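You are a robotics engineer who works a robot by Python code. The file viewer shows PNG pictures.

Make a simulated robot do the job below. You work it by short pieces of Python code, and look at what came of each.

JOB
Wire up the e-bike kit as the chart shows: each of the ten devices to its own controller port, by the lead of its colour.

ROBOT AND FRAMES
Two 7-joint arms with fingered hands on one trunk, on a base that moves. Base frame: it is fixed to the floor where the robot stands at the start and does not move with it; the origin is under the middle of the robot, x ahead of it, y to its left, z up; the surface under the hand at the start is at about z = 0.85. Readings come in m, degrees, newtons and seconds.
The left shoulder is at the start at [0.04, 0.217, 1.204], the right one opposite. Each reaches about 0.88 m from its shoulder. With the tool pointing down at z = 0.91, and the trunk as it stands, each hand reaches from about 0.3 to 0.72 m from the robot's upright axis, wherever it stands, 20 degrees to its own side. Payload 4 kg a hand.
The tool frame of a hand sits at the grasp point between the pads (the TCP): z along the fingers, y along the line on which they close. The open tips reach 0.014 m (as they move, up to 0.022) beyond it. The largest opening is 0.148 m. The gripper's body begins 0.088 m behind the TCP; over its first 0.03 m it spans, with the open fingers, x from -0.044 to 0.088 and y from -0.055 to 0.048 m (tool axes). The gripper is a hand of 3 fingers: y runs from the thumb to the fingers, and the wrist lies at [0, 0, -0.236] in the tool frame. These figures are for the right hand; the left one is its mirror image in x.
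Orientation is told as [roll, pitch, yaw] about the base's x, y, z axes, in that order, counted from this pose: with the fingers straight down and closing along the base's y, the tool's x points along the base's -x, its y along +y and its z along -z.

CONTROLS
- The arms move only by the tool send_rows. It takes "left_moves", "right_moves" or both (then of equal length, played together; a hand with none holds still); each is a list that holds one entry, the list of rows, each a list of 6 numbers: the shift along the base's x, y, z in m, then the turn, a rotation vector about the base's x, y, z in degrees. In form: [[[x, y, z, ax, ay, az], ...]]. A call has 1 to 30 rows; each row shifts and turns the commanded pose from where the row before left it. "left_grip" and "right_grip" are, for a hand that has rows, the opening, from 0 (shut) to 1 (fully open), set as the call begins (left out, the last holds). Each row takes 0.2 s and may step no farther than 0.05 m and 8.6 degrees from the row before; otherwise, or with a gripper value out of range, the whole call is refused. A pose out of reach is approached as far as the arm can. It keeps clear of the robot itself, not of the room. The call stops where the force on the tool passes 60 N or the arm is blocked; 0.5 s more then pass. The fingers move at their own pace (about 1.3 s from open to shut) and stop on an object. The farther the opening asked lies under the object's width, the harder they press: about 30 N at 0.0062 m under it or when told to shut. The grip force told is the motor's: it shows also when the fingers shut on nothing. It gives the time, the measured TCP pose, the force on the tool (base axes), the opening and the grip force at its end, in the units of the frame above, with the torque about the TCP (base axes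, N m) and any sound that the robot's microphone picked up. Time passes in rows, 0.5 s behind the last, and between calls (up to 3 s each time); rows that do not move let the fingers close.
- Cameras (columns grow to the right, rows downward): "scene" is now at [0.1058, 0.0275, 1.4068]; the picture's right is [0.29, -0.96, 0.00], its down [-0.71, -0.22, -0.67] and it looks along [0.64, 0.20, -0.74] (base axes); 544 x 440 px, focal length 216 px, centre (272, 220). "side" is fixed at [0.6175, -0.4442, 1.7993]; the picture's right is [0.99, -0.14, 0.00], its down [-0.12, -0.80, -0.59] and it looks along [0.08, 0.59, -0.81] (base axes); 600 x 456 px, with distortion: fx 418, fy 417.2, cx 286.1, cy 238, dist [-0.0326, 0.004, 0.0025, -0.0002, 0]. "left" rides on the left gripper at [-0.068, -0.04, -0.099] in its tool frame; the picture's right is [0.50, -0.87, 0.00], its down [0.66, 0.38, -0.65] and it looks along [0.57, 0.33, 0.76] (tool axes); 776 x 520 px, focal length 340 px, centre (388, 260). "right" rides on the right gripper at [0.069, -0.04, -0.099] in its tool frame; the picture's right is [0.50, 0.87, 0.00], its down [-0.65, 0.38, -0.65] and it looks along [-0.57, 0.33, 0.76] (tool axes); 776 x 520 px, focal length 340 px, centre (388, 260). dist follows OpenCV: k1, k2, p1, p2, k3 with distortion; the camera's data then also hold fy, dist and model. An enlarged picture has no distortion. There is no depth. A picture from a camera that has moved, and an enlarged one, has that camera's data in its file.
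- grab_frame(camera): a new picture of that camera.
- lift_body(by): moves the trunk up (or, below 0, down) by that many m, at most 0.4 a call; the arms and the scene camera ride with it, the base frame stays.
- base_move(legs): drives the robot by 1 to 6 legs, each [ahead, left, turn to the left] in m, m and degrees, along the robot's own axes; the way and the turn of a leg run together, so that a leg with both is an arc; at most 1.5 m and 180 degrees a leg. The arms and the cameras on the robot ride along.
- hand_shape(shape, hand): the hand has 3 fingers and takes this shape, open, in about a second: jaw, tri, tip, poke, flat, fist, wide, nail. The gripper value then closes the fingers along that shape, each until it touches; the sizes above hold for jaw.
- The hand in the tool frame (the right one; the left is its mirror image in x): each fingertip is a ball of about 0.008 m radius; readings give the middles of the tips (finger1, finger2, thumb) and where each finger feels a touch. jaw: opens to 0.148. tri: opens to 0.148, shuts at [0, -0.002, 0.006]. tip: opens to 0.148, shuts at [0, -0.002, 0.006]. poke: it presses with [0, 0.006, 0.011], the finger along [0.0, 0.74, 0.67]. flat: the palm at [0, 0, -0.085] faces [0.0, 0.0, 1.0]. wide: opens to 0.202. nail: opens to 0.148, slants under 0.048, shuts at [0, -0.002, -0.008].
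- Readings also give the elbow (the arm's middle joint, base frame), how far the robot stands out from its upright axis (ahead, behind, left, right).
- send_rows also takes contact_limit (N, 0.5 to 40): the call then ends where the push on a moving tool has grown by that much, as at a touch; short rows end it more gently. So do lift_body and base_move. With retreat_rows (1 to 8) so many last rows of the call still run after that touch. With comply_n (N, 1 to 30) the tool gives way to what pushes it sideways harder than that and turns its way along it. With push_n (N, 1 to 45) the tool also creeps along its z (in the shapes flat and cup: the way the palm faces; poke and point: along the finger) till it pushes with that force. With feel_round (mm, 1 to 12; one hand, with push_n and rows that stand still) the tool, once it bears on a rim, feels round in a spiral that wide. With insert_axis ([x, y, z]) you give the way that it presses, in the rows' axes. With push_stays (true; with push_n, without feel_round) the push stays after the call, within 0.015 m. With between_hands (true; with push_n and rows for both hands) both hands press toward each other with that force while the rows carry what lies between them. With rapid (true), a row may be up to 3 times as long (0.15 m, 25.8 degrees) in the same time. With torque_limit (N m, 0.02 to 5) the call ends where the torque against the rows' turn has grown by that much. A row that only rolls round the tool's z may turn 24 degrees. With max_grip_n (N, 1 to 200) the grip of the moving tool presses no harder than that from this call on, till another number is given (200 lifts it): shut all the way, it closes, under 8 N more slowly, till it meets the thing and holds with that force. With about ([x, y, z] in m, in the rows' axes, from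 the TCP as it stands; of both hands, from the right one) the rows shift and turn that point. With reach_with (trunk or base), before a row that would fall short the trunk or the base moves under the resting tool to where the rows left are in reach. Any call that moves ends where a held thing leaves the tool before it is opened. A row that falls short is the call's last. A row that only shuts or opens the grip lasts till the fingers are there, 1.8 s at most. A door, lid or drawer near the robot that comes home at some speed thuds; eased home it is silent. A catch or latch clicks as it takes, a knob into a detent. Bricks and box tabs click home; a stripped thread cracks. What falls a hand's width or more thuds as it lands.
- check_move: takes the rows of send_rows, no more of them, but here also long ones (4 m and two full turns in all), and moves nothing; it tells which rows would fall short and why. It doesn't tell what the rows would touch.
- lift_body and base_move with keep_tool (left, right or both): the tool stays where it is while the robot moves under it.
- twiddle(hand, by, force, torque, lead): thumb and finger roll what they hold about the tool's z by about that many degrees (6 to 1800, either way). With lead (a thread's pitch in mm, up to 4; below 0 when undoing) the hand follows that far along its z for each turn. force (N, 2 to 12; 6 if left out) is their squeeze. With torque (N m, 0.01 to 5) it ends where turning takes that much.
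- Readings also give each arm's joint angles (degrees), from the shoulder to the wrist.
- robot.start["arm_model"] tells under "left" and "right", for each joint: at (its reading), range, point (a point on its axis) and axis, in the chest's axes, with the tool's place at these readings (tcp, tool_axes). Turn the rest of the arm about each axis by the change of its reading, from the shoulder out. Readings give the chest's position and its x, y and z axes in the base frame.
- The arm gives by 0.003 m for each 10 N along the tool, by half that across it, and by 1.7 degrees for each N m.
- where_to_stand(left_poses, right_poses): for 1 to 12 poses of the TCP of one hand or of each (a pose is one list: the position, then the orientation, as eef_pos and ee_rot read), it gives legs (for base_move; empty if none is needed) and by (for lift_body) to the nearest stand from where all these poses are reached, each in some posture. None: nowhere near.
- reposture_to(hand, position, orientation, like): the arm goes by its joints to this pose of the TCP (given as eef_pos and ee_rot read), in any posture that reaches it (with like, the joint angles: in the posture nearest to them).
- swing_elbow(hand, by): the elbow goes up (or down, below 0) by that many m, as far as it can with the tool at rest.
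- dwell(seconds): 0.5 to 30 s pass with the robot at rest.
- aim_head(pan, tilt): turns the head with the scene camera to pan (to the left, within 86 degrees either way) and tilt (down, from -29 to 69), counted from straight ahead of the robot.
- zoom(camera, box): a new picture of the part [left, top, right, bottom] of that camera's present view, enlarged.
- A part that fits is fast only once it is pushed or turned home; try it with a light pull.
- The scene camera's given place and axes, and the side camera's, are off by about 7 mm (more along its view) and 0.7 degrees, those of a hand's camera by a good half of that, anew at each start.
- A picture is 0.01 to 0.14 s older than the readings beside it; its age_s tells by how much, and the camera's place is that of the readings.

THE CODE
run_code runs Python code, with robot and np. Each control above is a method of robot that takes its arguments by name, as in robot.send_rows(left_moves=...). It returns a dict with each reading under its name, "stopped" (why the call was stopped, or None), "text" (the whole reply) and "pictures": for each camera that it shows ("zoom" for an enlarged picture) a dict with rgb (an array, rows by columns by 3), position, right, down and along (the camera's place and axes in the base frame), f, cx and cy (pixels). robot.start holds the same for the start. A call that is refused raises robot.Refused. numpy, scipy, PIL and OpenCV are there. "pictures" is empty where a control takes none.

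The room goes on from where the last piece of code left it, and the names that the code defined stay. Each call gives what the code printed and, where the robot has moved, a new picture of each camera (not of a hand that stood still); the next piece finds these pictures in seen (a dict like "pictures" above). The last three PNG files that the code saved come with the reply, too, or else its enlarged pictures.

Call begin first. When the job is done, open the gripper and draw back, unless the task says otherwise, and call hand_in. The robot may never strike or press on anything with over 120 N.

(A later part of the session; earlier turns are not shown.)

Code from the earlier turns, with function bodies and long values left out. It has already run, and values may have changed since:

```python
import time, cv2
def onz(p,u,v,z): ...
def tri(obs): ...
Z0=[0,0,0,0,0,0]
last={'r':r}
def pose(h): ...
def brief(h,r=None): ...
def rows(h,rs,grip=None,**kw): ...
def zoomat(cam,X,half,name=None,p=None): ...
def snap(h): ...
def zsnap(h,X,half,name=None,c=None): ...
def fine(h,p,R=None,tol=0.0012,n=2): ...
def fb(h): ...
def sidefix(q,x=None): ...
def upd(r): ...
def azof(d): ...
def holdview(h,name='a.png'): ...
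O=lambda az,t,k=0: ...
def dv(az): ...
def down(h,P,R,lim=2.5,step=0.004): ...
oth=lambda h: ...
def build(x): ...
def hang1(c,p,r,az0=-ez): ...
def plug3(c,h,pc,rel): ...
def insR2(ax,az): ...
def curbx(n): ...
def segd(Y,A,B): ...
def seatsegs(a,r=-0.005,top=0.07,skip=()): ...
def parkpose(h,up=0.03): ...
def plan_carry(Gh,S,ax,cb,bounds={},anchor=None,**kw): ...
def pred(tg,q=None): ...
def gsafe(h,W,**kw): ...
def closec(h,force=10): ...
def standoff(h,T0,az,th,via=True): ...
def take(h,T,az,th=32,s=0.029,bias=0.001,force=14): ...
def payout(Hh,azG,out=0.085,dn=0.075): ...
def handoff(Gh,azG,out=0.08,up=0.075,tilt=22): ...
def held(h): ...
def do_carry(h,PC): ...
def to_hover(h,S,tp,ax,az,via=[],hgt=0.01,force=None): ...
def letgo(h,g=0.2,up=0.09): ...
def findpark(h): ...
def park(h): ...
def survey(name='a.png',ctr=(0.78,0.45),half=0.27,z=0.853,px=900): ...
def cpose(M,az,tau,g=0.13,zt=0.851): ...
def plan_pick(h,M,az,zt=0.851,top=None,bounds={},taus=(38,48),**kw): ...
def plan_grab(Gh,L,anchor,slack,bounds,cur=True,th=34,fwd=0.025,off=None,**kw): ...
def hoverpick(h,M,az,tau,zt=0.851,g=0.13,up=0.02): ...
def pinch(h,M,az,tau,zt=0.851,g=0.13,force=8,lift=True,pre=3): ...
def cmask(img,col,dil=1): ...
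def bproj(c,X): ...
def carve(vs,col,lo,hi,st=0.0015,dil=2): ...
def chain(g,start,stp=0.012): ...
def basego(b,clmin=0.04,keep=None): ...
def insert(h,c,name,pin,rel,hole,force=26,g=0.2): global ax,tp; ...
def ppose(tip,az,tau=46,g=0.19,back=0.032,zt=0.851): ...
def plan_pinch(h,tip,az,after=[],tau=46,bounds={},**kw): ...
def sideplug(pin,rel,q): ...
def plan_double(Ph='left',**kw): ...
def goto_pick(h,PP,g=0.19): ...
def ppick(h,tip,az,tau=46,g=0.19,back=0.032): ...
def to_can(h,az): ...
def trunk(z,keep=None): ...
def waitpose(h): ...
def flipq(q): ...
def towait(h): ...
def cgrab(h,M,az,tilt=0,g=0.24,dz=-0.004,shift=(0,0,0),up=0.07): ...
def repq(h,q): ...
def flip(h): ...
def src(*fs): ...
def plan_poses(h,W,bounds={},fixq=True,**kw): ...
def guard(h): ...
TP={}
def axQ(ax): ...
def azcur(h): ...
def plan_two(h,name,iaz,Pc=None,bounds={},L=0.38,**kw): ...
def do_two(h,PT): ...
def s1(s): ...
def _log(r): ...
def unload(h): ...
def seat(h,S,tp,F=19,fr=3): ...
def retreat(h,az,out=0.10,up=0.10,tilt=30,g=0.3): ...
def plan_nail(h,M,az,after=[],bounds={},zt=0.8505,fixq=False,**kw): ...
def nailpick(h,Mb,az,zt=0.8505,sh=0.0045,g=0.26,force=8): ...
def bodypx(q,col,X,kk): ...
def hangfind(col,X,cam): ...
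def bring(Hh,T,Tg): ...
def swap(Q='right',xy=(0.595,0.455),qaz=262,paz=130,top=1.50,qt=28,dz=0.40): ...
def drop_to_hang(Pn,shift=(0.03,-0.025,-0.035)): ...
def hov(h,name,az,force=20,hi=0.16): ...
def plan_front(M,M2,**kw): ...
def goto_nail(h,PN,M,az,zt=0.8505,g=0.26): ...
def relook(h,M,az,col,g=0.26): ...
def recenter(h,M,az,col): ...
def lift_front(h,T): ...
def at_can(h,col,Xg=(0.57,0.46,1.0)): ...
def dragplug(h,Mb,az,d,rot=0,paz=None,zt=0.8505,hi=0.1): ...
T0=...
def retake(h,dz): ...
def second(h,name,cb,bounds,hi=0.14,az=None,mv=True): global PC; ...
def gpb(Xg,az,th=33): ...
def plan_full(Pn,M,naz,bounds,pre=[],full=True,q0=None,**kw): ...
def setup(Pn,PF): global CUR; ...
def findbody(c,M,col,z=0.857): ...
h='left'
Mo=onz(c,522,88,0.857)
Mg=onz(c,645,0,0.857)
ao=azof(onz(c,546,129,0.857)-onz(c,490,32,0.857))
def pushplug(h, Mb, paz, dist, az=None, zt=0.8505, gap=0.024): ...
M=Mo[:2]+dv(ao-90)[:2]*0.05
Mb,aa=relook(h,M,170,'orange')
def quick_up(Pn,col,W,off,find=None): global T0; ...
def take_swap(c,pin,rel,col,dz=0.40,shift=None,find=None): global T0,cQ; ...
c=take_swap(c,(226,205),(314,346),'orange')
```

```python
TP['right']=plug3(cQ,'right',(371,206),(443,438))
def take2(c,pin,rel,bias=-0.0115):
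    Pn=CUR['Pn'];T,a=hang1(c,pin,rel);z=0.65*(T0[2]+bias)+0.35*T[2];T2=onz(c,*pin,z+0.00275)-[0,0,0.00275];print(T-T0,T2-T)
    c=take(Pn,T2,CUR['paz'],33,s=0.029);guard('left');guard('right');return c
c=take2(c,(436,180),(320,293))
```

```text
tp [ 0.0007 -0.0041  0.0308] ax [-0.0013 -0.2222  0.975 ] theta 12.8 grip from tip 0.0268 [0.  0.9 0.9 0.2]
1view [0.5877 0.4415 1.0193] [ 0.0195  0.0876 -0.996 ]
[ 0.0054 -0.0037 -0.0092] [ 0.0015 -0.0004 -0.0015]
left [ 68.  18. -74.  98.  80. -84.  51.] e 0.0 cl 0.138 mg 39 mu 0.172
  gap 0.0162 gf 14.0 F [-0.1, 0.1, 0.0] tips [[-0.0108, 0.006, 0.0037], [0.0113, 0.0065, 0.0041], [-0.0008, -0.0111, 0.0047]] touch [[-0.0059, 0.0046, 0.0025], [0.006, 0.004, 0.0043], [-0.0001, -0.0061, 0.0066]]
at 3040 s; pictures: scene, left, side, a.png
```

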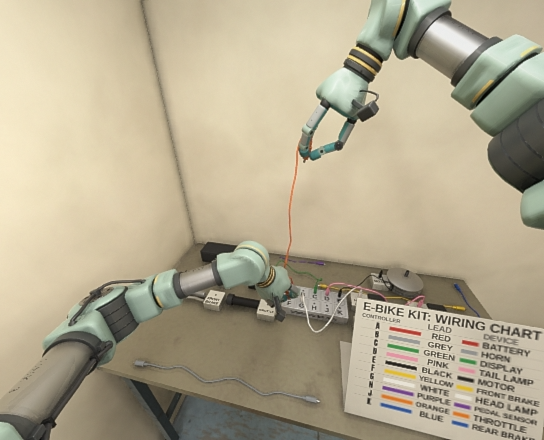

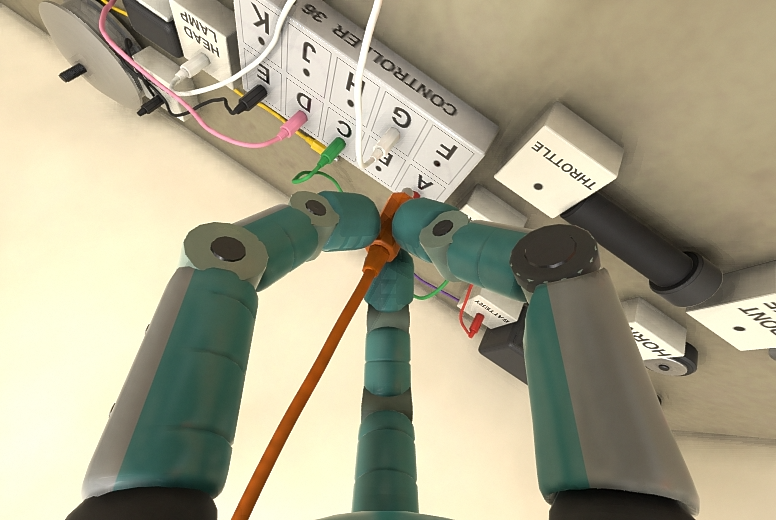

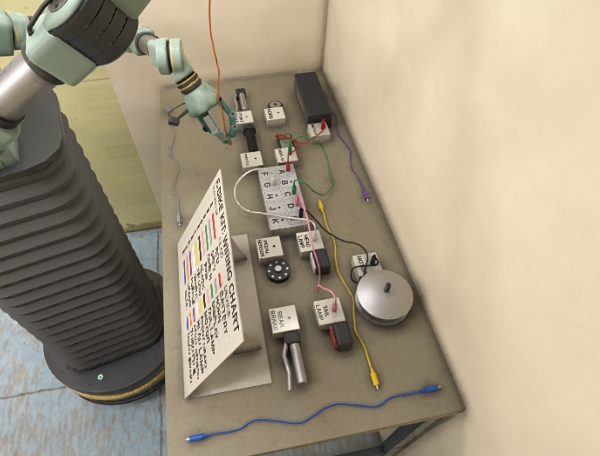

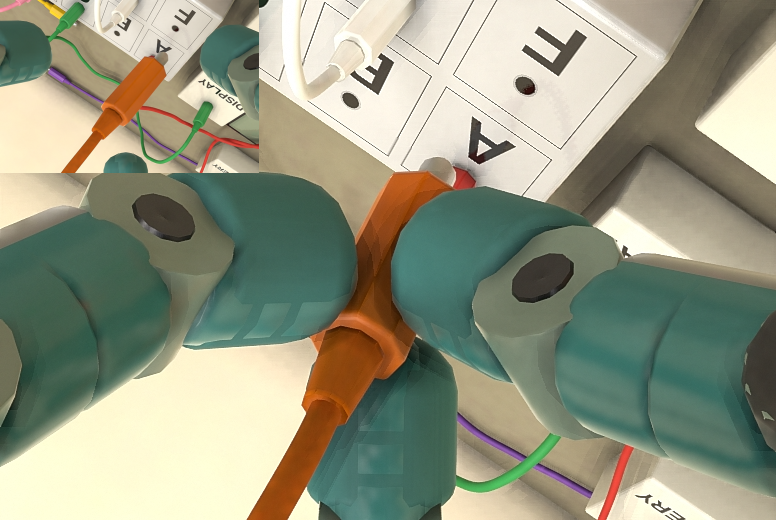

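```python
TP['left']=plug3(c,'left',(438,172),(325,407))
PT=plan_two('left','throttle',(142,160),Pc=(0.62,0.50,1.08),bounds=dict(ox=(0.6,0.75),oy=(0.25,0.40),oz=(1.18,1.3),bh=(-10,25),by=(0.3,0.45),bz=(1.26,1.333)))
do_two('left',PT);c=hov('left','throttle',PT['x']['iaz']);fb('right')
```

```text
tp [-0.0003 -0.0104  0.0353] ax [ 0.018  -0.3647  0.931 ] theta 21.4 grip from tip 0.0328 [ 0.  -1.3  1.   0.4]
score 46.8 mg 41 cl 0.075 mu 0.100 err 0.0000 b [0.034 0.343 9.377 1.28 ] {'bx': 0.04, 'by': 0.34, 'bh': 9.38, 'bz': 1.28, 'iaz': 146.07, 'ox': 0.61, 'oy': 0.33, 'oz': 1.18, 'od': -0.31, 'ot': 39.38}
   left [ 76.  18. -75.  84.  96. -89.  40.] [ 65.  19. -71.  65.  88. -80.  22.]
   right [105.  39. -80.  84. -95.  96. 127.] [ 92.  41. -78.  90. -92.  82. 125.]
base path tr 0.089 41
base [0.0332 0.3429 9.1    1.3323] None
trunk [0.0392, 0.3443, 1.2819] None
[ 80.8  27.1 -72.7  92.3 102.2 -95.4  48.3] [ 90.1  41.2 -74.3  90.  -94.3  84.4 124.6] [array([0.1884]), array([0.0761])]
left [ 66.  21. -70.  69.  90. -84.  25.] e 0.0 cl 0.117 mg 44 mu 0.134
left t 3066.8 pos [0.6622, 0.5274, 0.9321] rot [21.2, -1.1, -124.3] F [0.3, 0.2, 0.2] gap 0.0151 gf 19.9 stop None
  gap 0.0151 gf 19.9 F [0.3, 0.2, 0.2] tips [[-0.0102, 0.0062, 0.0039], [0.0097, 0.0058, 0.004], [-0.0002, -0.0095, 0.004]] touch [[-0.0061, 0.0054, 0.0026], [0.0059, 0.0048, 0.0038], [-0.0002, -0.0056, 0.0051]]
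hole [426.1951 187.416 ] pin [408.2 249.6] rel [295.9589 483.0217]
  gap 0.0121 gf 14.0 F [-0.5, -0.1, -0.6] tips [[0.0112, 0.0051, 0.0048], [-0.0112, 0.0062, 0.0056], [0.0, -0.0111, 0.0051]] touch [[0.0063, 0.0041, 0.0036], [-0.006, 0.0039, 0.0036], [-0.0008, -0.0062, 0.0057]]
at 3067 s; pictures: scene, right, left, side, a.png
```

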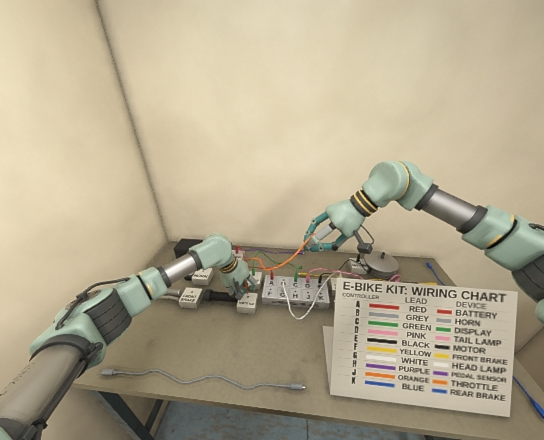

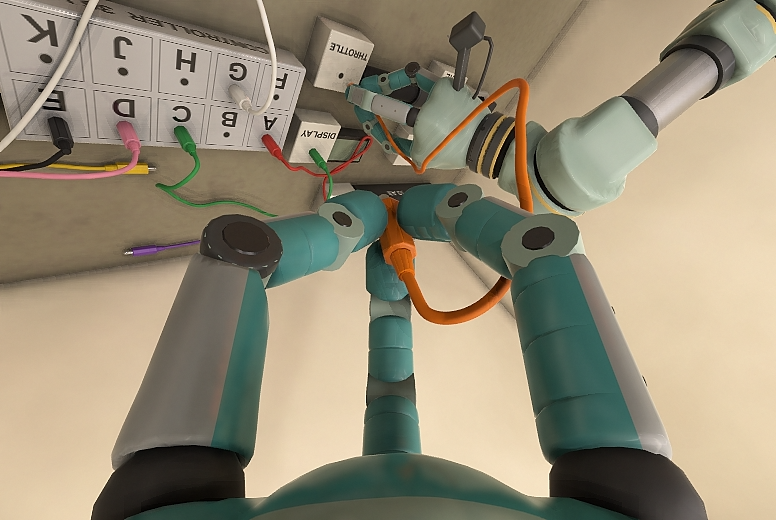

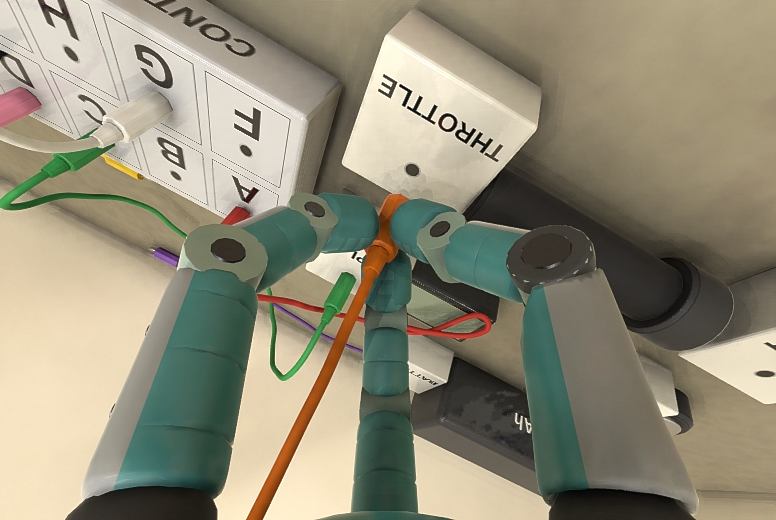

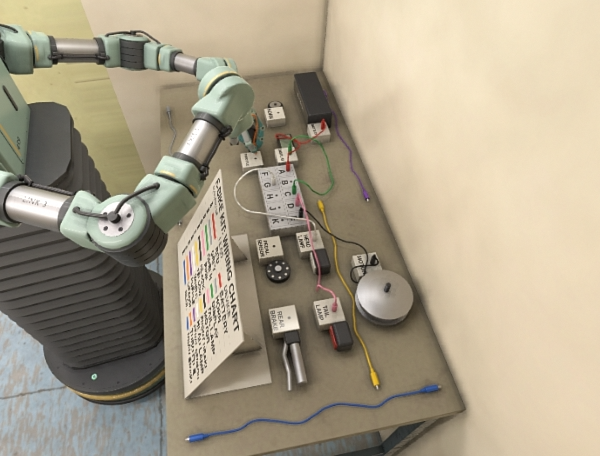

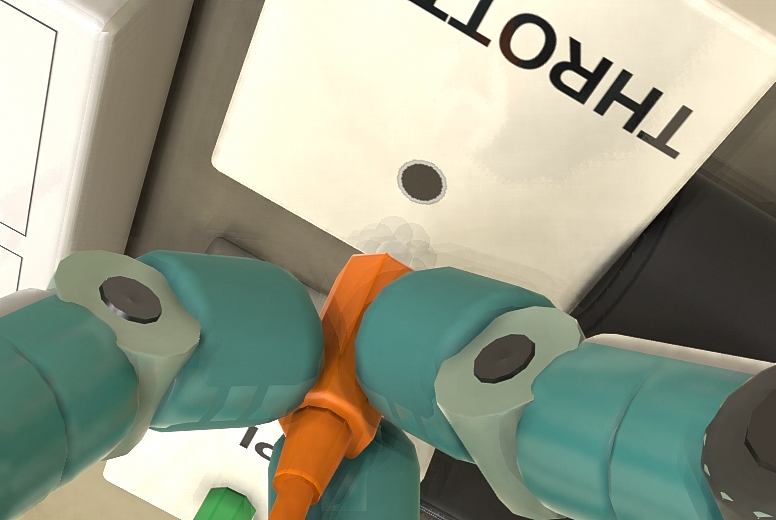

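```python
ok=insert('left',c,'throttle',(396,257),(296,488),(422,182));fb('right')
if ok:
    retreat('left',135,0.12,0.12)
    c=second('right','J',((0.62,0.68),(0.33,0.38),(1.14,1.2)),dict(bh=(5,31),by=(0.3,0.42)),az=266,mv=False)
```

```text
tp [-0.0001 -0.0081  0.0354] ax [ 0.0251 -0.313   0.9494] theta 18.3 grip from tip 0.033 [-0.  -1.1  0.9  0.3]
hole px [422 182] vs map [-0.0005 -0.001   0.    ] tip-hole [0.0032 0.0017 0.0111] tilt [ 1.4  2.6 -0. ]
stop stopped in row 13 (left hand): the force on the tool changed by as muc tip rel [-0.0027 -0.0022 -0.0043] F [1.32, 1.65, -1.3]
  gap 0.0158 gf 25.7 F [1.0, 1.3, -0.7] tips [[-0.0102, 0.0062, 0.0039], [0.0103, 0.0058, 0.0031], [-0.0004, -0.0101, 0.0029]] touch [[-0.0056, 0.0055, 0.0031], [0.0062, 0.0052, 0.0026], [-0.0006, -0.0054, 0.0048]]
   HEARD snap
push 19 tip rel [-0.0009 -0.0027 -0.0121] [-1.9, 2.5, 15.4]
  gap 0.0158 gf 26.2 F [-0.1, 1.6, 2.4] tips [[-0.0099, 0.0068, 0.003], [0.0104, 0.007, 0.0031], [0.0, -0.0098, 0.0033]] touch [[-0.0066, 0.005, 0.0031], [0.0059, 0.0053, 0.0026], [0.0003, -0.005, 0.0051]]
left t 3082.0 pos [0.6575, 0.5242, 0.9977] rot [18.4, -1.5, -124.1] F [0.8, 0.3, 0.1] gap 0.0306 gf 0.1 stop None
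throttle SEATED
  gap 0.0121 gf 14.4 F [0.2, -1.2, 0.9] tips [[0.0112, 0.0051, 0.0048], [-0.0112, 0.0062, 0.0056], [0.0, -0.0111, 0.0051]] touch [[0.0057, 0.0043, 0.0042], [-0.0066, 0.0044, 0.0035], [-0.0003, -0.006, 0.0062]]
left [ 78.  46. -65.  99. 114. -93.  24.] e 0.0 cl 0.094 mg 45 mu 0.175
left t 3090.1 pos [0.5749, 0.6083, 1.1183] rot [29.8, 0.0, -134.9] F [1.0, -0.5, 0.4] gap 0.045 gf 0.2 stop None
trunk [0.0395, 0.3444, 1.3326] None
transit score 0.051 [[148.0, 30.0, -125.0, 113.0, 142.0, -76.0, 50.0]]
score 38.3 mg 39 cl 0.043 mu 1.000 err 0.0000 b [ 0.076  0.339 31.     1.333] {'bx': 0.0, 'by': 0.34, 'bh': 31.0, 'bz': 1.33, 'cx': 0.68, 'cy': 0.36, 'cz': 1.19, 'ct': 14.05, 'd1': 1.99, 'd2': 3.0}
   right [ 100.   24.  -93.   72. -105.   99.  118.] [  67.   54.  -91.   81. -111.   69.  124.]
az0 267.9655546022949 az 272.9584122204917
right [ 101.   16.  -96.   56. -101.  100.  107.] e 0.0 cl 0.093 mg 39 mu 0.199
base path tr 0.1 39
base [ 0.0765  0.3393 30.9     1.332 ] None
[ 102.5   55.1  -91.6   96.8 -109.3  101.3  131.4] [ 103.   55.  -93.   96. -108.  100.  132.] [0.1503]
right [  68.   56.  -88.   84. -114.   74.  124.] e 0.0 cl 0.045 mg 42 mu 0.353
right t 3118.4 pos [0.7094, 0.3054, 0.9323] rot [12.8, 0.3, 2.7] F [0.5, -0.5, 0.0] gap 0.0117 gf 20.2 stop None
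  gap 0.0117 gf 20.2 F [0.5, -0.5, 0.0] tips [[0.0112, 0.0051, 0.0048], [-0.011, 0.0049, 0.0041], [0.0, -0.01, 0.0039]] touch [[0.0063, 0.0033, 0.004], [-0.0064, 0.0041, 0.0043], [0.0002, -0.0051, 0.0051]]
hole [366.9019 192.0874] pin [383.  247.8] rel [454.5058 478.2075]
at 3118 s; pictures: scene, right, left, side, a.png
```

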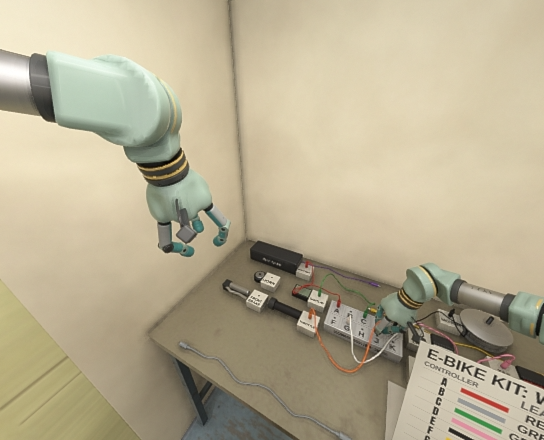

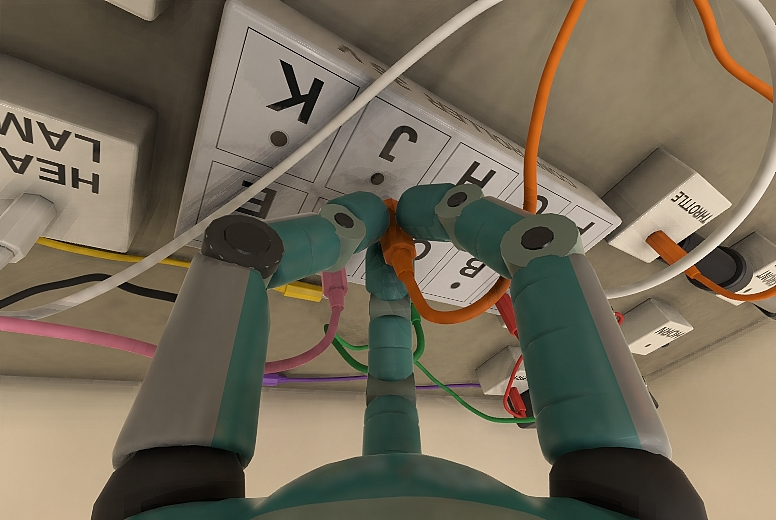

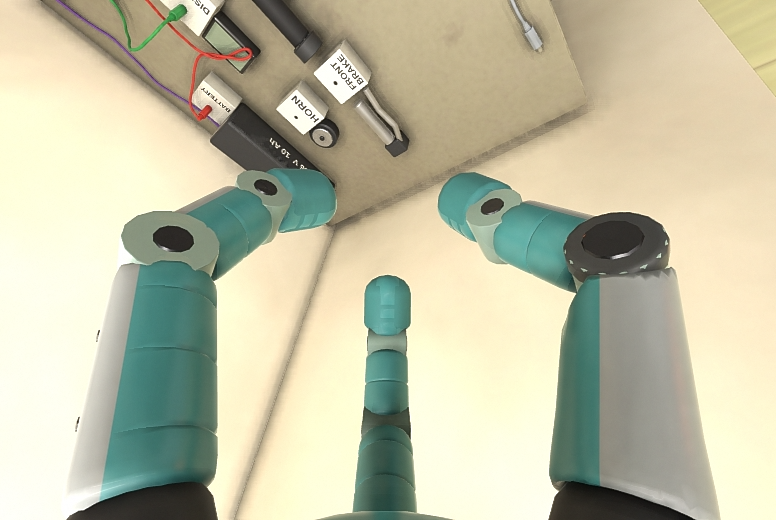

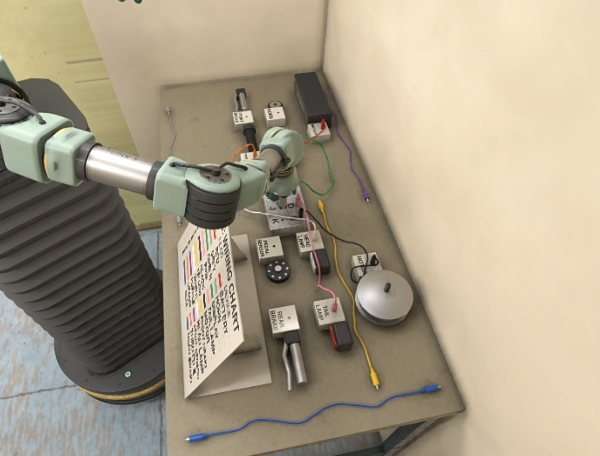

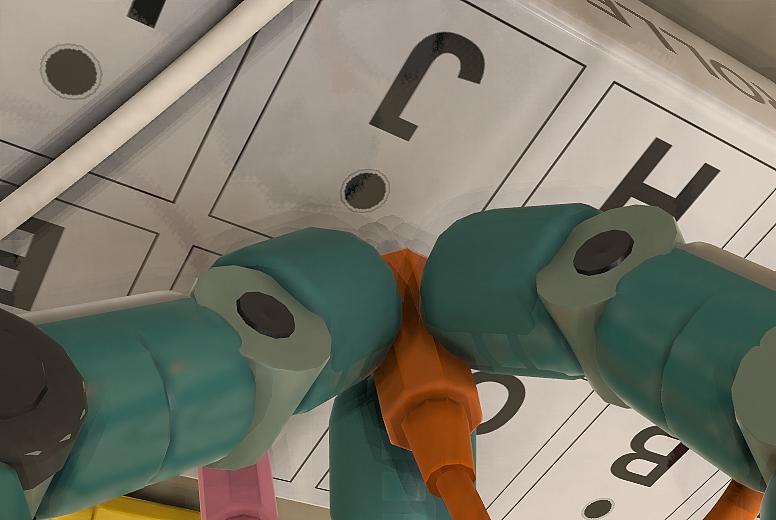

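```python
ok=insert('right',c,'J',(390,252),(450,480),(365,190))
if ok: retreat('right',270,0.02,0.2,tilt=20)
```

```text
tp [ 0.0008 -0.0028  0.0304] ax [-0.0066 -0.1761  0.9843] theta 10.2 grip from tip 0.0261 [0.  1.3 1.4 0.3]
hole px [365 190] vs map [-0.0002 -0.0005  0.    ] tip-hole [0.0007 0.0021 0.0112] tilt [-2.6  0.   0. ]
stop stopped in row 13 (right hand): the force on the tool changed by as mu tip rel [-0.0002 -0.0007 -0.0052] F [-0.57, 0.22, -0.2]
  gap 0.0116 gf 25.6 F [-0.3, 0.3, -0.7] tips [[0.0112, 0.0051, 0.0048], [-0.011, 0.0049, 0.0041], [-0.0001, -0.0101, 0.0036]] touch [[0.0059, 0.0032, 0.0041], [-0.0067, 0.0045, 0.0042], [0.0001, -0.0051, 0.0055]]
   HEARD snap
push 19 tip rel [-0.001   0.0003 -0.0127] [-3.1, -3.7, 16.2]
  gap 0.0114 gf 26.5 F [0.5, 1.6, 2.0] tips [[0.0103, 0.0055, 0.0052], [-0.0097, 0.0065, 0.0038], [-0.0002, -0.0093, 0.004]] touch [[0.0064, 0.0032, 0.0039], [-0.0052, 0.0038, 0.0046], [0.0006, -0.0043, 0.0049]]
right t 3133.9 pos [0.7074, 0.3045, 0.9987] rot [10.2, 0.4, 2.7] F [-0.1, 0.7, 0.1] gap 0.0287 gf 0.0 stop None
J SEATED
right [  98.   66.  -86.   93. -107.  102.  118.] e 0.0 cl 0.044 mg 48 mu 0.405
right t 3142.9 pos [0.7088, 0.2854, 1.1982] rot [19.9, -0.3, 0.1] F [0.1, 0.4, -0.5] gap 0.0428 gf 0.0 stop None
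at 3143 s; pictures: scene, right, side
```

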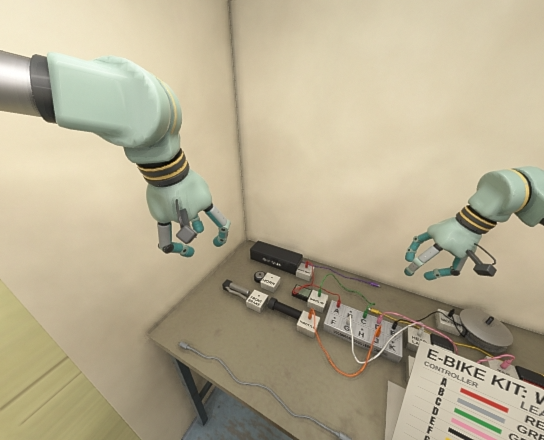

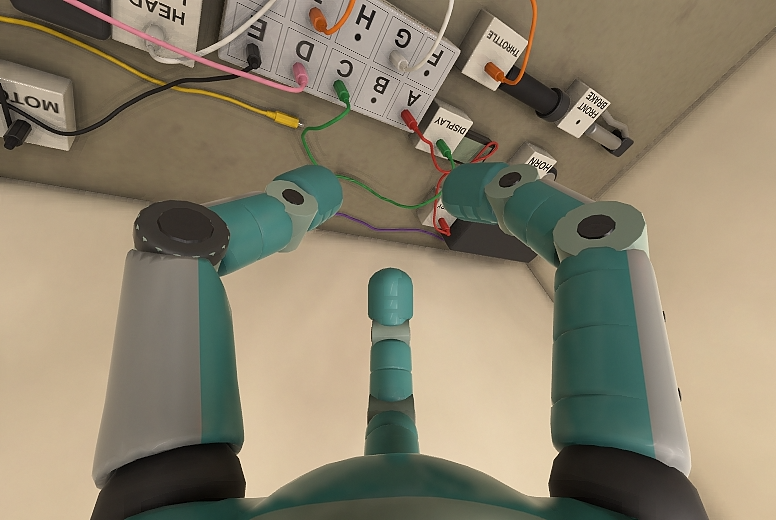

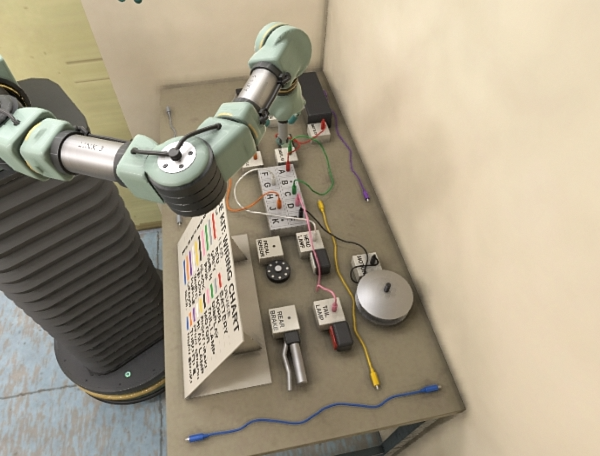

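```python
_cmask=cmask
def cmask(img,col,dil=1):
    if col!='grey': return _cmask(img,col,dil)
    hsv=cv2.cvtColor(img,cv2.COLOR_RGB2HSV).astype(int);return ((hsv[...,1]<32)&(hsv[...,2]>50)).astype(np.uint8)
M=np.array([0.386,0.853])
PF=plan_full('left',M,181,dict(hx=(0.52,0.62),hy=(0.46,0.55),qaz=(255,275),paz=(125,150),bh=(-10,22),by=(0.28,0.42)))
assert PF['sc']>25
h='left';setup(h,PF);gsafe(h,[(np.r_[M,1.0],O(180,0))],step=0.02);Mb,aa=recenter(h,M,180,'grey')
```

```text
score 39.3 mg 33 cl 0.046 mu 0.167 err 0.0000 b [-0.026  0.342 18.484  1.331] {'bx': 0.1, 'by': 0.34, 'bh': 18.48, 'bz': 1.33, 'hz': 0.98, 'hx': 0.54, 'hy': 0.47, 'qaz': 271.71, 'paz': 150.0}
   left [  74.   48.  -82.   79.  112. -102.   45.] [ 67.  17. -74.  94.  79. -82.  48.]
   right [ 87.  53. -79.  99. -99.  83. 128.] [126.  16. -91.  45. -94. 121. 106.]
base path tr 0.077 99
base [-0.0268  0.3442 18.5     1.3348] None
transit score 0.056 [[87.0, 53.0, -79.0, 99.0, -99.0, 83.0, 128.0]]
transit score 0.043 [[85.0, 50.0, -85.0, 82.0, 122.0, -110.0, 50.0]]
left [  74.   48.  -82.   79.  112. -101.   43.] e 0.0 cl 0.046 mg 47 mu 0.437
left [ 61.  42. -77.  68. 100. -91.  34.] e 0.0 cl 0.057 mg 56 mu 0.439
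body [0.3815 0.8479] axis az 96.4 len 0.0343 wid 0.0132
at 3162 s; pictures: scene, right, left, side, a.png
```

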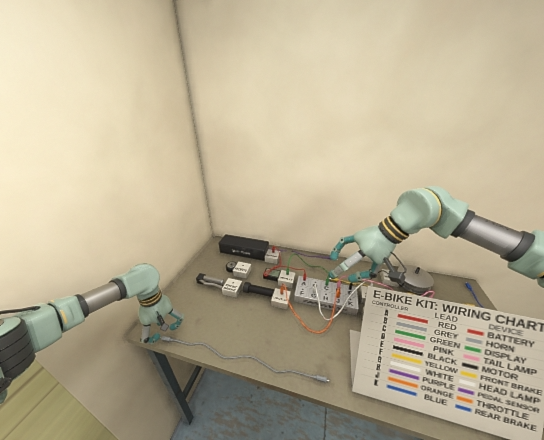

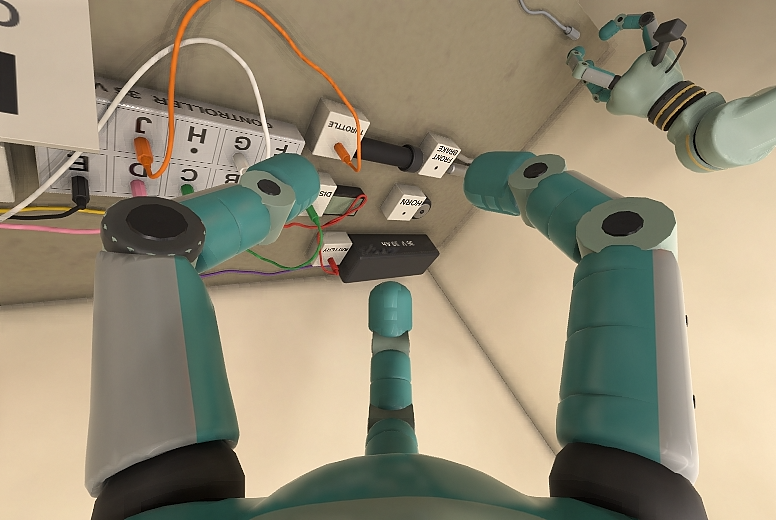

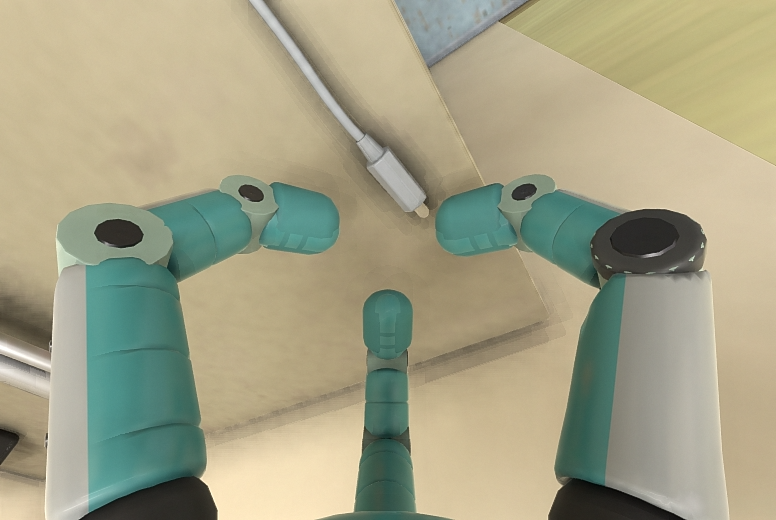

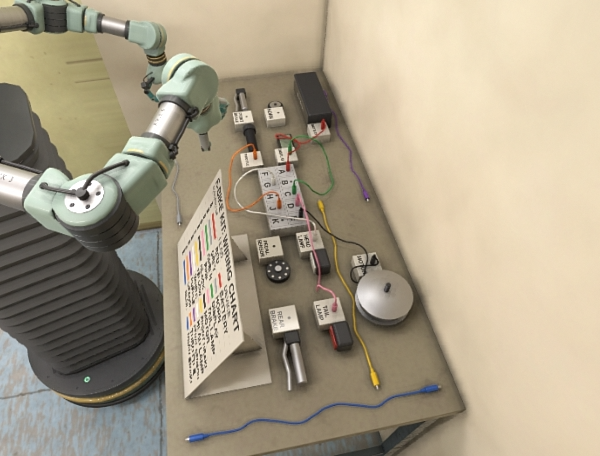

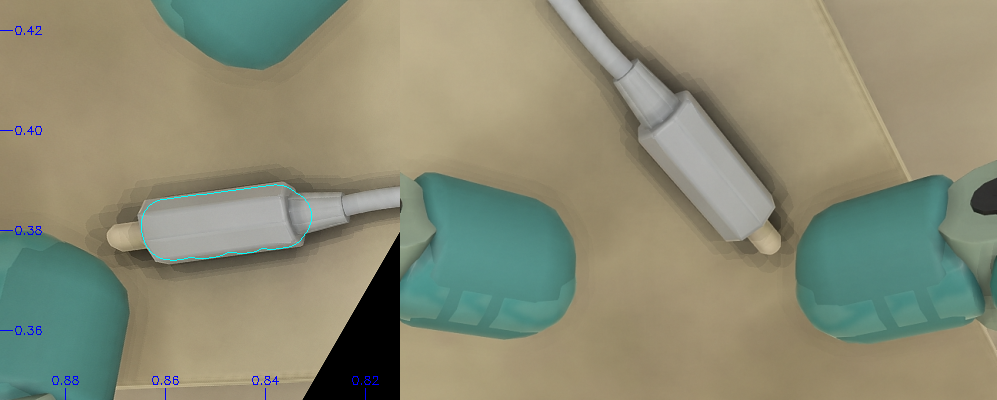

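```python
ok=nailpick(h,Mb+dv(aa)[:2]*0.0012,aa+90,force=8);guard(h)
c=quick_up(h,'grey',[(np.array([0.43,0.80,1.05]),O(175,5)),(np.array([0.49,0.69,1.25]),O(165,20)),(np.array([0.54,0.58,1.43]),O(155,32))],(0.035,0.04,0.0),find=lambda col,X,cam:CUR['H']+[0,0.0,0.003])
upd(robot.dwell(seconds=1.0));c=zsnap('right',T0+[0,0,0.025],170,'a.png')
```

```text
left [ 62.  43. -81.  68. 100. -88.  40.] e 0.0 cl 0.076 mg 56 mu 0.441
left t 3166.3 pos [0.3866, 0.8502, 0.8535] rot [0.2, -0.1, -83.5] F [-0.4, -0.8, -0.7] gap 0.0386 gf 0.0 stop None
left t 3167.8 pos [0.3859, 0.8506, 0.85] rot [0.2, -0.1, -83.5] F [-0.2, -0.2, 3.3] gap 0.0387 gf 0.2 stop None
  gap 0.0168 gf 5.1 F [0.4, 0.6, 0.3] tips [[-0.0099, 0.0073, -0.0087], [0.0109, 0.0064, -0.0094], [-0.0008, -0.018, -0.0084]] touch [[-0.0097, 0.0004, -0.008], [0.0103, 0.0004, -0.0085], [-0.0003, -0.0129, -0.0072]]
  gap 0.0145 gf 8.1 F [-0.1, 0.8, 0.4] tips [[-0.0078, 0.0076, -0.0107], [0.0081, 0.007, -0.011], [-0.0005, -0.0169, -0.0091]] touch [[-0.0072, 0.0, -0.0065], [0.0066, -0.0005, -0.0072], [-0.0006, -0.0119, -0.0078]]
left [ 114.    7.  -61.   52.  125. -111.   39.] e 0.0 cl 0.065 mg 30 mu 0.22
  gap 0.0134 gf 7.5 F [-0.8, 0.6, -0.3] tips [[-0.0081, 0.0062, -0.0098], [0.0081, 0.007, -0.011], [-0.0003, -0.0169, -0.0075]] touch [[-0.0052, 0.0002, -0.0067], [0.0072, 0.0007, -0.0078], [0.0, -0.0121, -0.0078]]
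right [  75.   40.  -80.   94. -108.   71.  137.] e 0.0 cl 0.051 mg 35 mu 0.215
  gap 0.0131 gf 7.8 F [-0.5, 0.2, -0.6] tips [[-0.0068, 0.0061, -0.0098], [0.0078, 0.0057, -0.0101], [-0.0003, -0.0169, -0.0075]] touch [[-0.0059, -0.0004, -0.007], [0.0071, 0.0016, -0.0078], [-0.0004, -0.012, -0.0079]]
took 18.700000000000273
at 3192 s; pictures: scene, right, left, side, a.png
```

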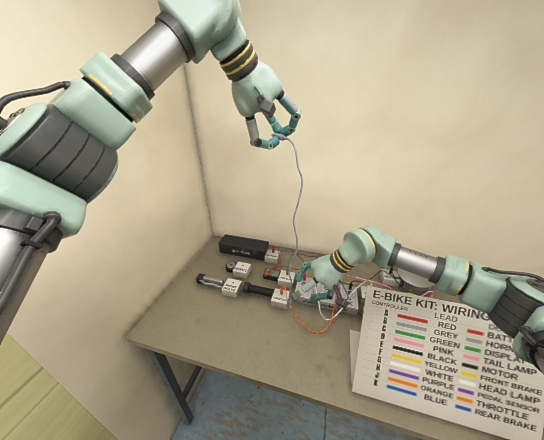

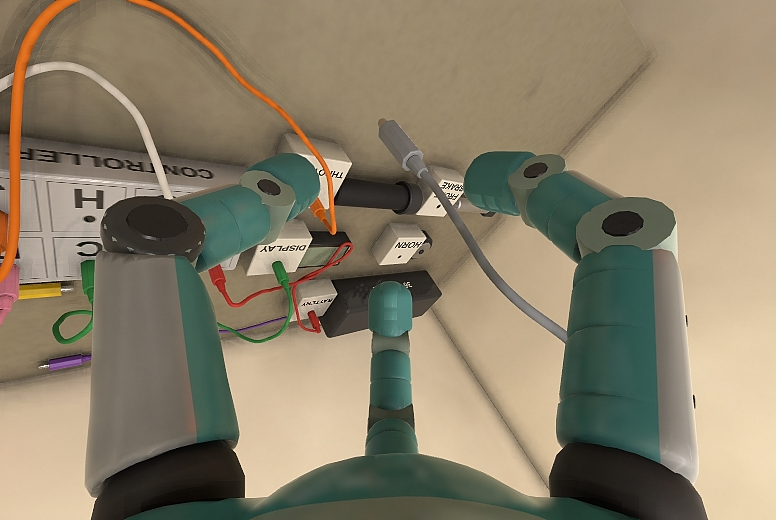

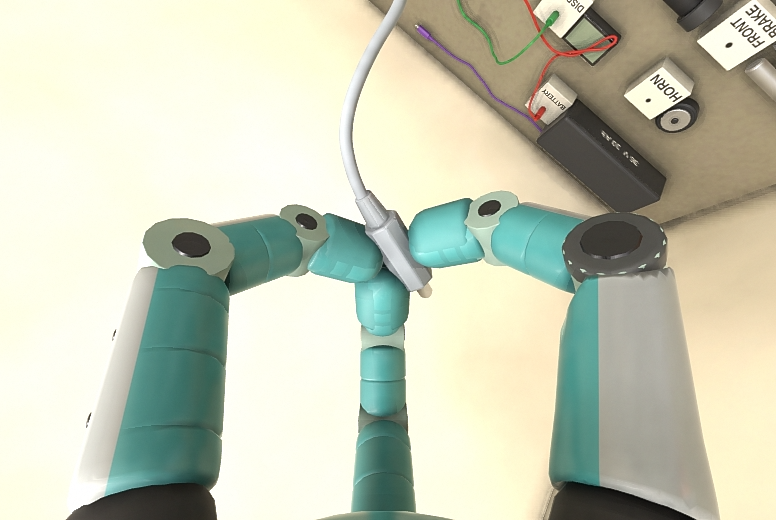

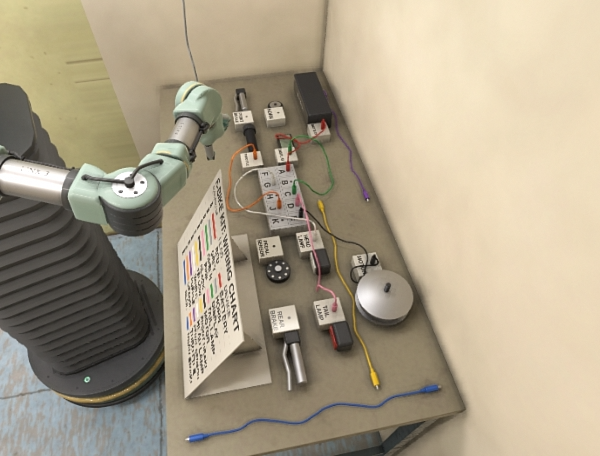

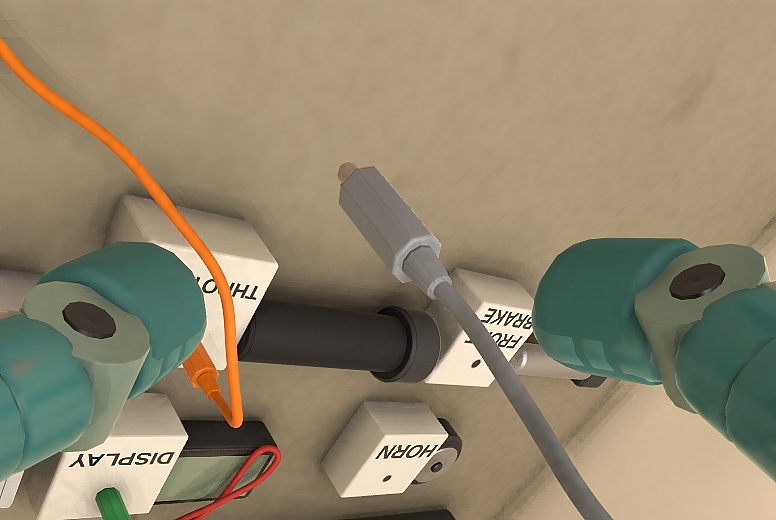

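```python
c=take_swap(c,(348,172),(440,289),'grey',find=lambda col,X,cam:CUR['H']+[-0.004,-0.022,0.036])
qs=sidefix(zoomat('side',T0+[0,0,0.02],35,'b.png'))
```

```text
1view [0.532  0.4713 0.9787] [-0.0146  0.0062 -0.9999]
[-0.0068 -0.0015 -0.0043]
right [  69.   33.  -80.   88. -114.   67.  139.] e 0.0 cl 0.046 mg 33 mu 0.229
  gap 0.0185 gf 14.2 F [-0.7, 0.0, -0.4] tips [[0.0098, 0.0057, 0.002], [-0.0107, 0.0062, 0.0028], [0.0, -0.0129, 0.0039]] touch [[0.0051, 0.0038, 0.0026], [-0.0068, 0.0036, 0.0032], [-0.0008, -0.0071, 0.005]]
swap cl,mg,mu [ 0.09  34.043  0.168]
  gap 0.0123 gf 7.6 F [0.0, 0.2, 0.3] tips [[-0.0058, 0.0067, -0.0099], [0.0071, 0.0071, -0.0105], [-0.0003, -0.0169, -0.0075]] touch [[-0.0036, 0.0027, -0.0085], [0.0051, 0.0031, -0.0077], [-0.0001, -0.0107, -0.0087]]
  gap 0.0163 gf 14.0 F [0.8, 0.3, -0.5] tips [[0.01, 0.0048, 0.0037], [-0.0104, 0.0061, 0.0036], [0.0, -0.0129, 0.0039]] touch [[0.0053, 0.003, 0.0029], [-0.0067, 0.0044, 0.0035], [-0.001, -0.0071, 0.0043]]
  gap 0.0514 gf 0.0 F [-0.7, 0.1, -0.9] tips [[-0.0303, 0.0169, -0.0051], [0.0294, 0.0169, -0.005], [0.0005, -0.0346, -0.0056]] touch None
right [123.  20. -94.  47. -93. 118. 102.] e 0.0 cl 0.158 mg 35 mu 0.195
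left [ 74.  21. -75. 107.  86. -89.  60.] e 0.0 cl 0.143 mg 37 mu 0.172
at 3242 s; pictures: scene, right, left, side, c.png, a.png, b.png
```

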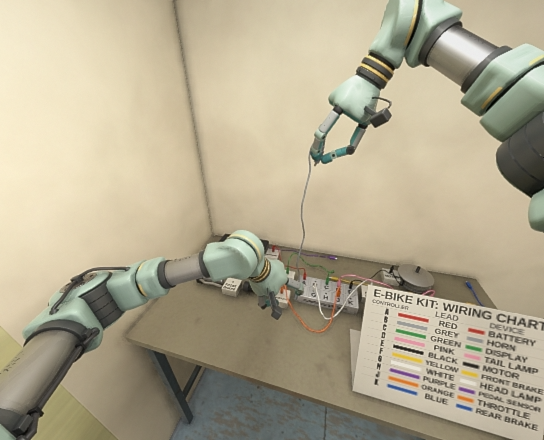

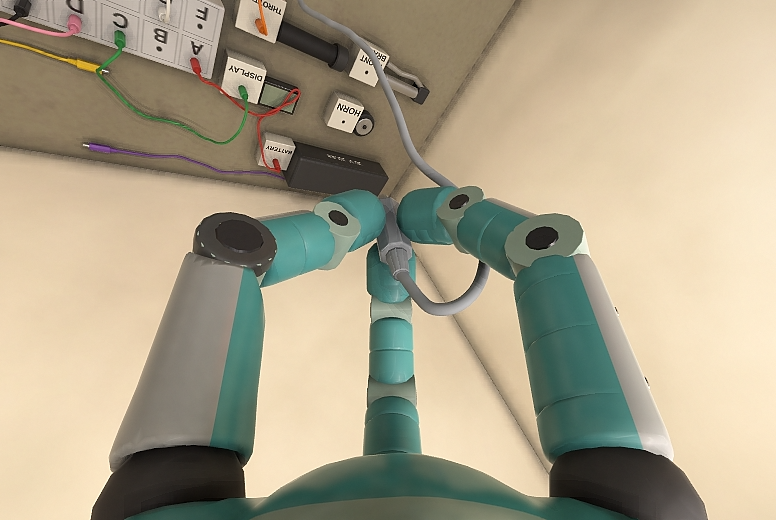

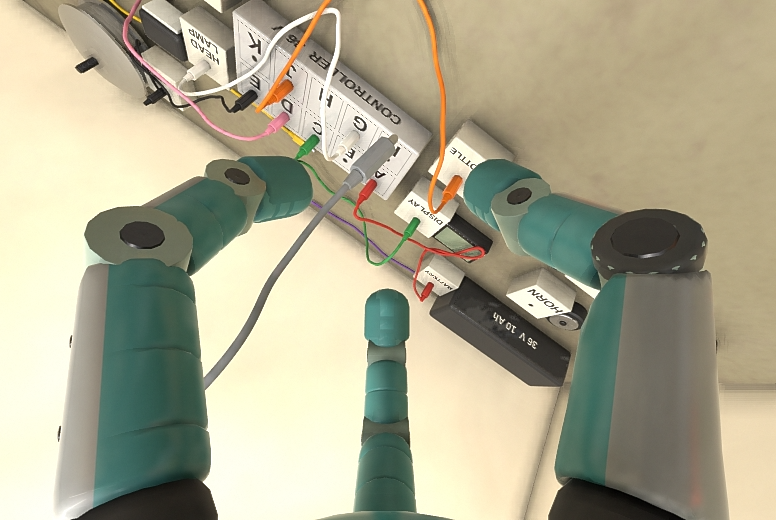

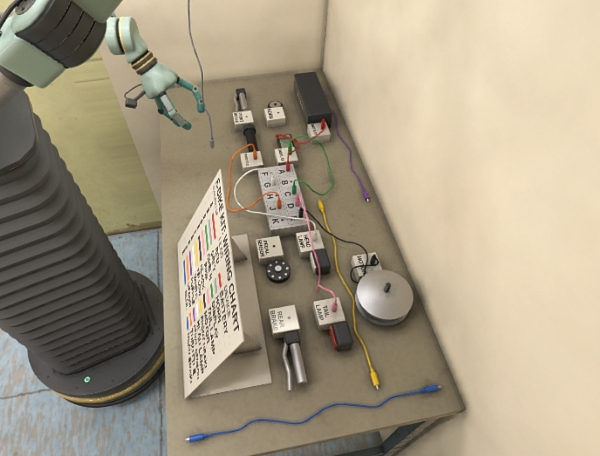

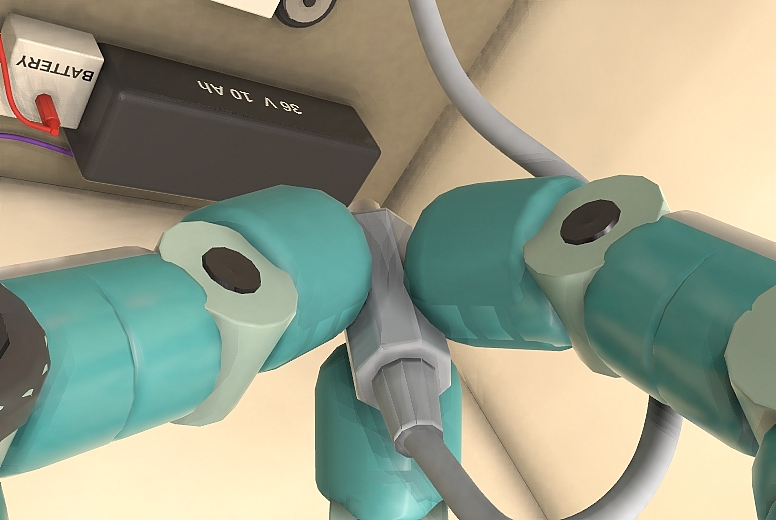

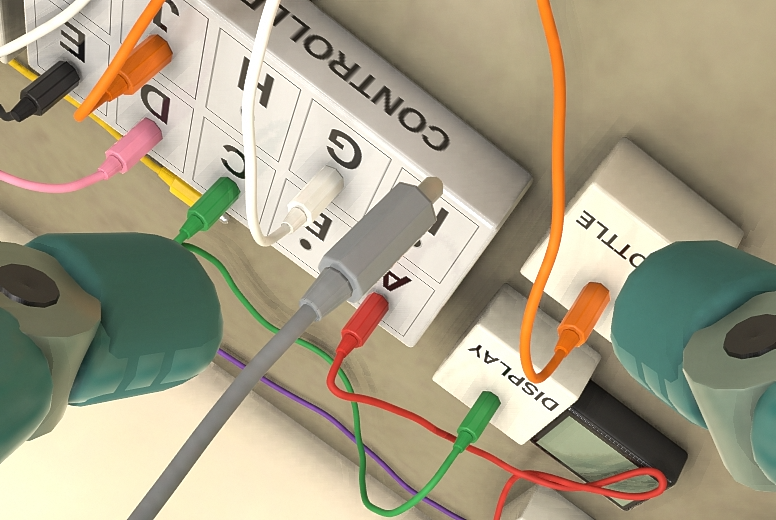

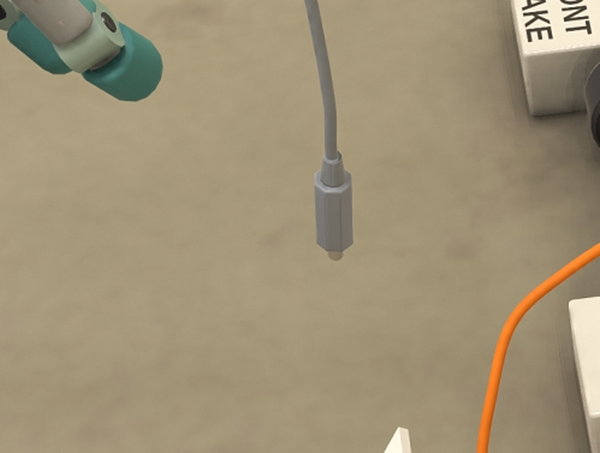

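```python
TP['right']=plug3(cQ,'right',(365,212),(419,440))
T,a=hang1(c,(431,188),(310,309));X,e=tri([(c,431,188),(qs,335,253)]);print(X-[0,0,0.00275]-T,e)
T=0.65*T+0.35*(X-[0,0,0.00275]);c=take('left',T,CUR['paz'],33,s=0.028);guard('left');guard('right')
```

```text
tp [ 0.0004 -0.0038  0.0309] ax [ 0.0047 -0.1717  0.9851] theta 9.9 grip from tip 0.0274 [0.  0.6 0.7 0.1]
1view [0.5359 0.4483 1.0145] [ 0.0125  0.0832 -0.9965]
[ 0.007  -0.0003 -0.0058] [0.0007, 0.0007]
left [ 68.  14. -75.  93.  78. -83.  51.] e 0.0 cl 0.123 mg 37 mu 0.17
  gap 0.0001 gf 14.0 F [-0.9, 0.5, -0.4] tips [[-0.0075, 0.0035, 0.0063], [0.0072, 0.0035, 0.0064], [0.0003, -0.0057, 0.005]] touch [[-0.0045, 0.0026, 0.0115], [0.0045, 0.003, 0.0109], None]
Traceback (most recent call last):
  File "code292", line 3, in <module>
    T=0.65*T+0.35*(X-[0,0,0.00275]);c=take('left',T,CUR['paz'],33,s=0.028);guard('left');guard('right')
                                                                           ~~~~~^^^^^^^^
  File "code216", line 3, in guard
    if not held(h): raise Exception('hold changed '+str(last['r'].get(h+'_touch')))
                    ^^^^^^^^^^^^^^^^^^^^^^^^^^^^^^^^^^^^^^^^^^^^^^^^^^^^^^^^^^^^^^^
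Exception: hold changed [[-0.0045, 0.0026, 0.0115], [0.0045, 0.003, 0.0109], None]
at 3259 s; pictures: scene, left, side, a.png
```

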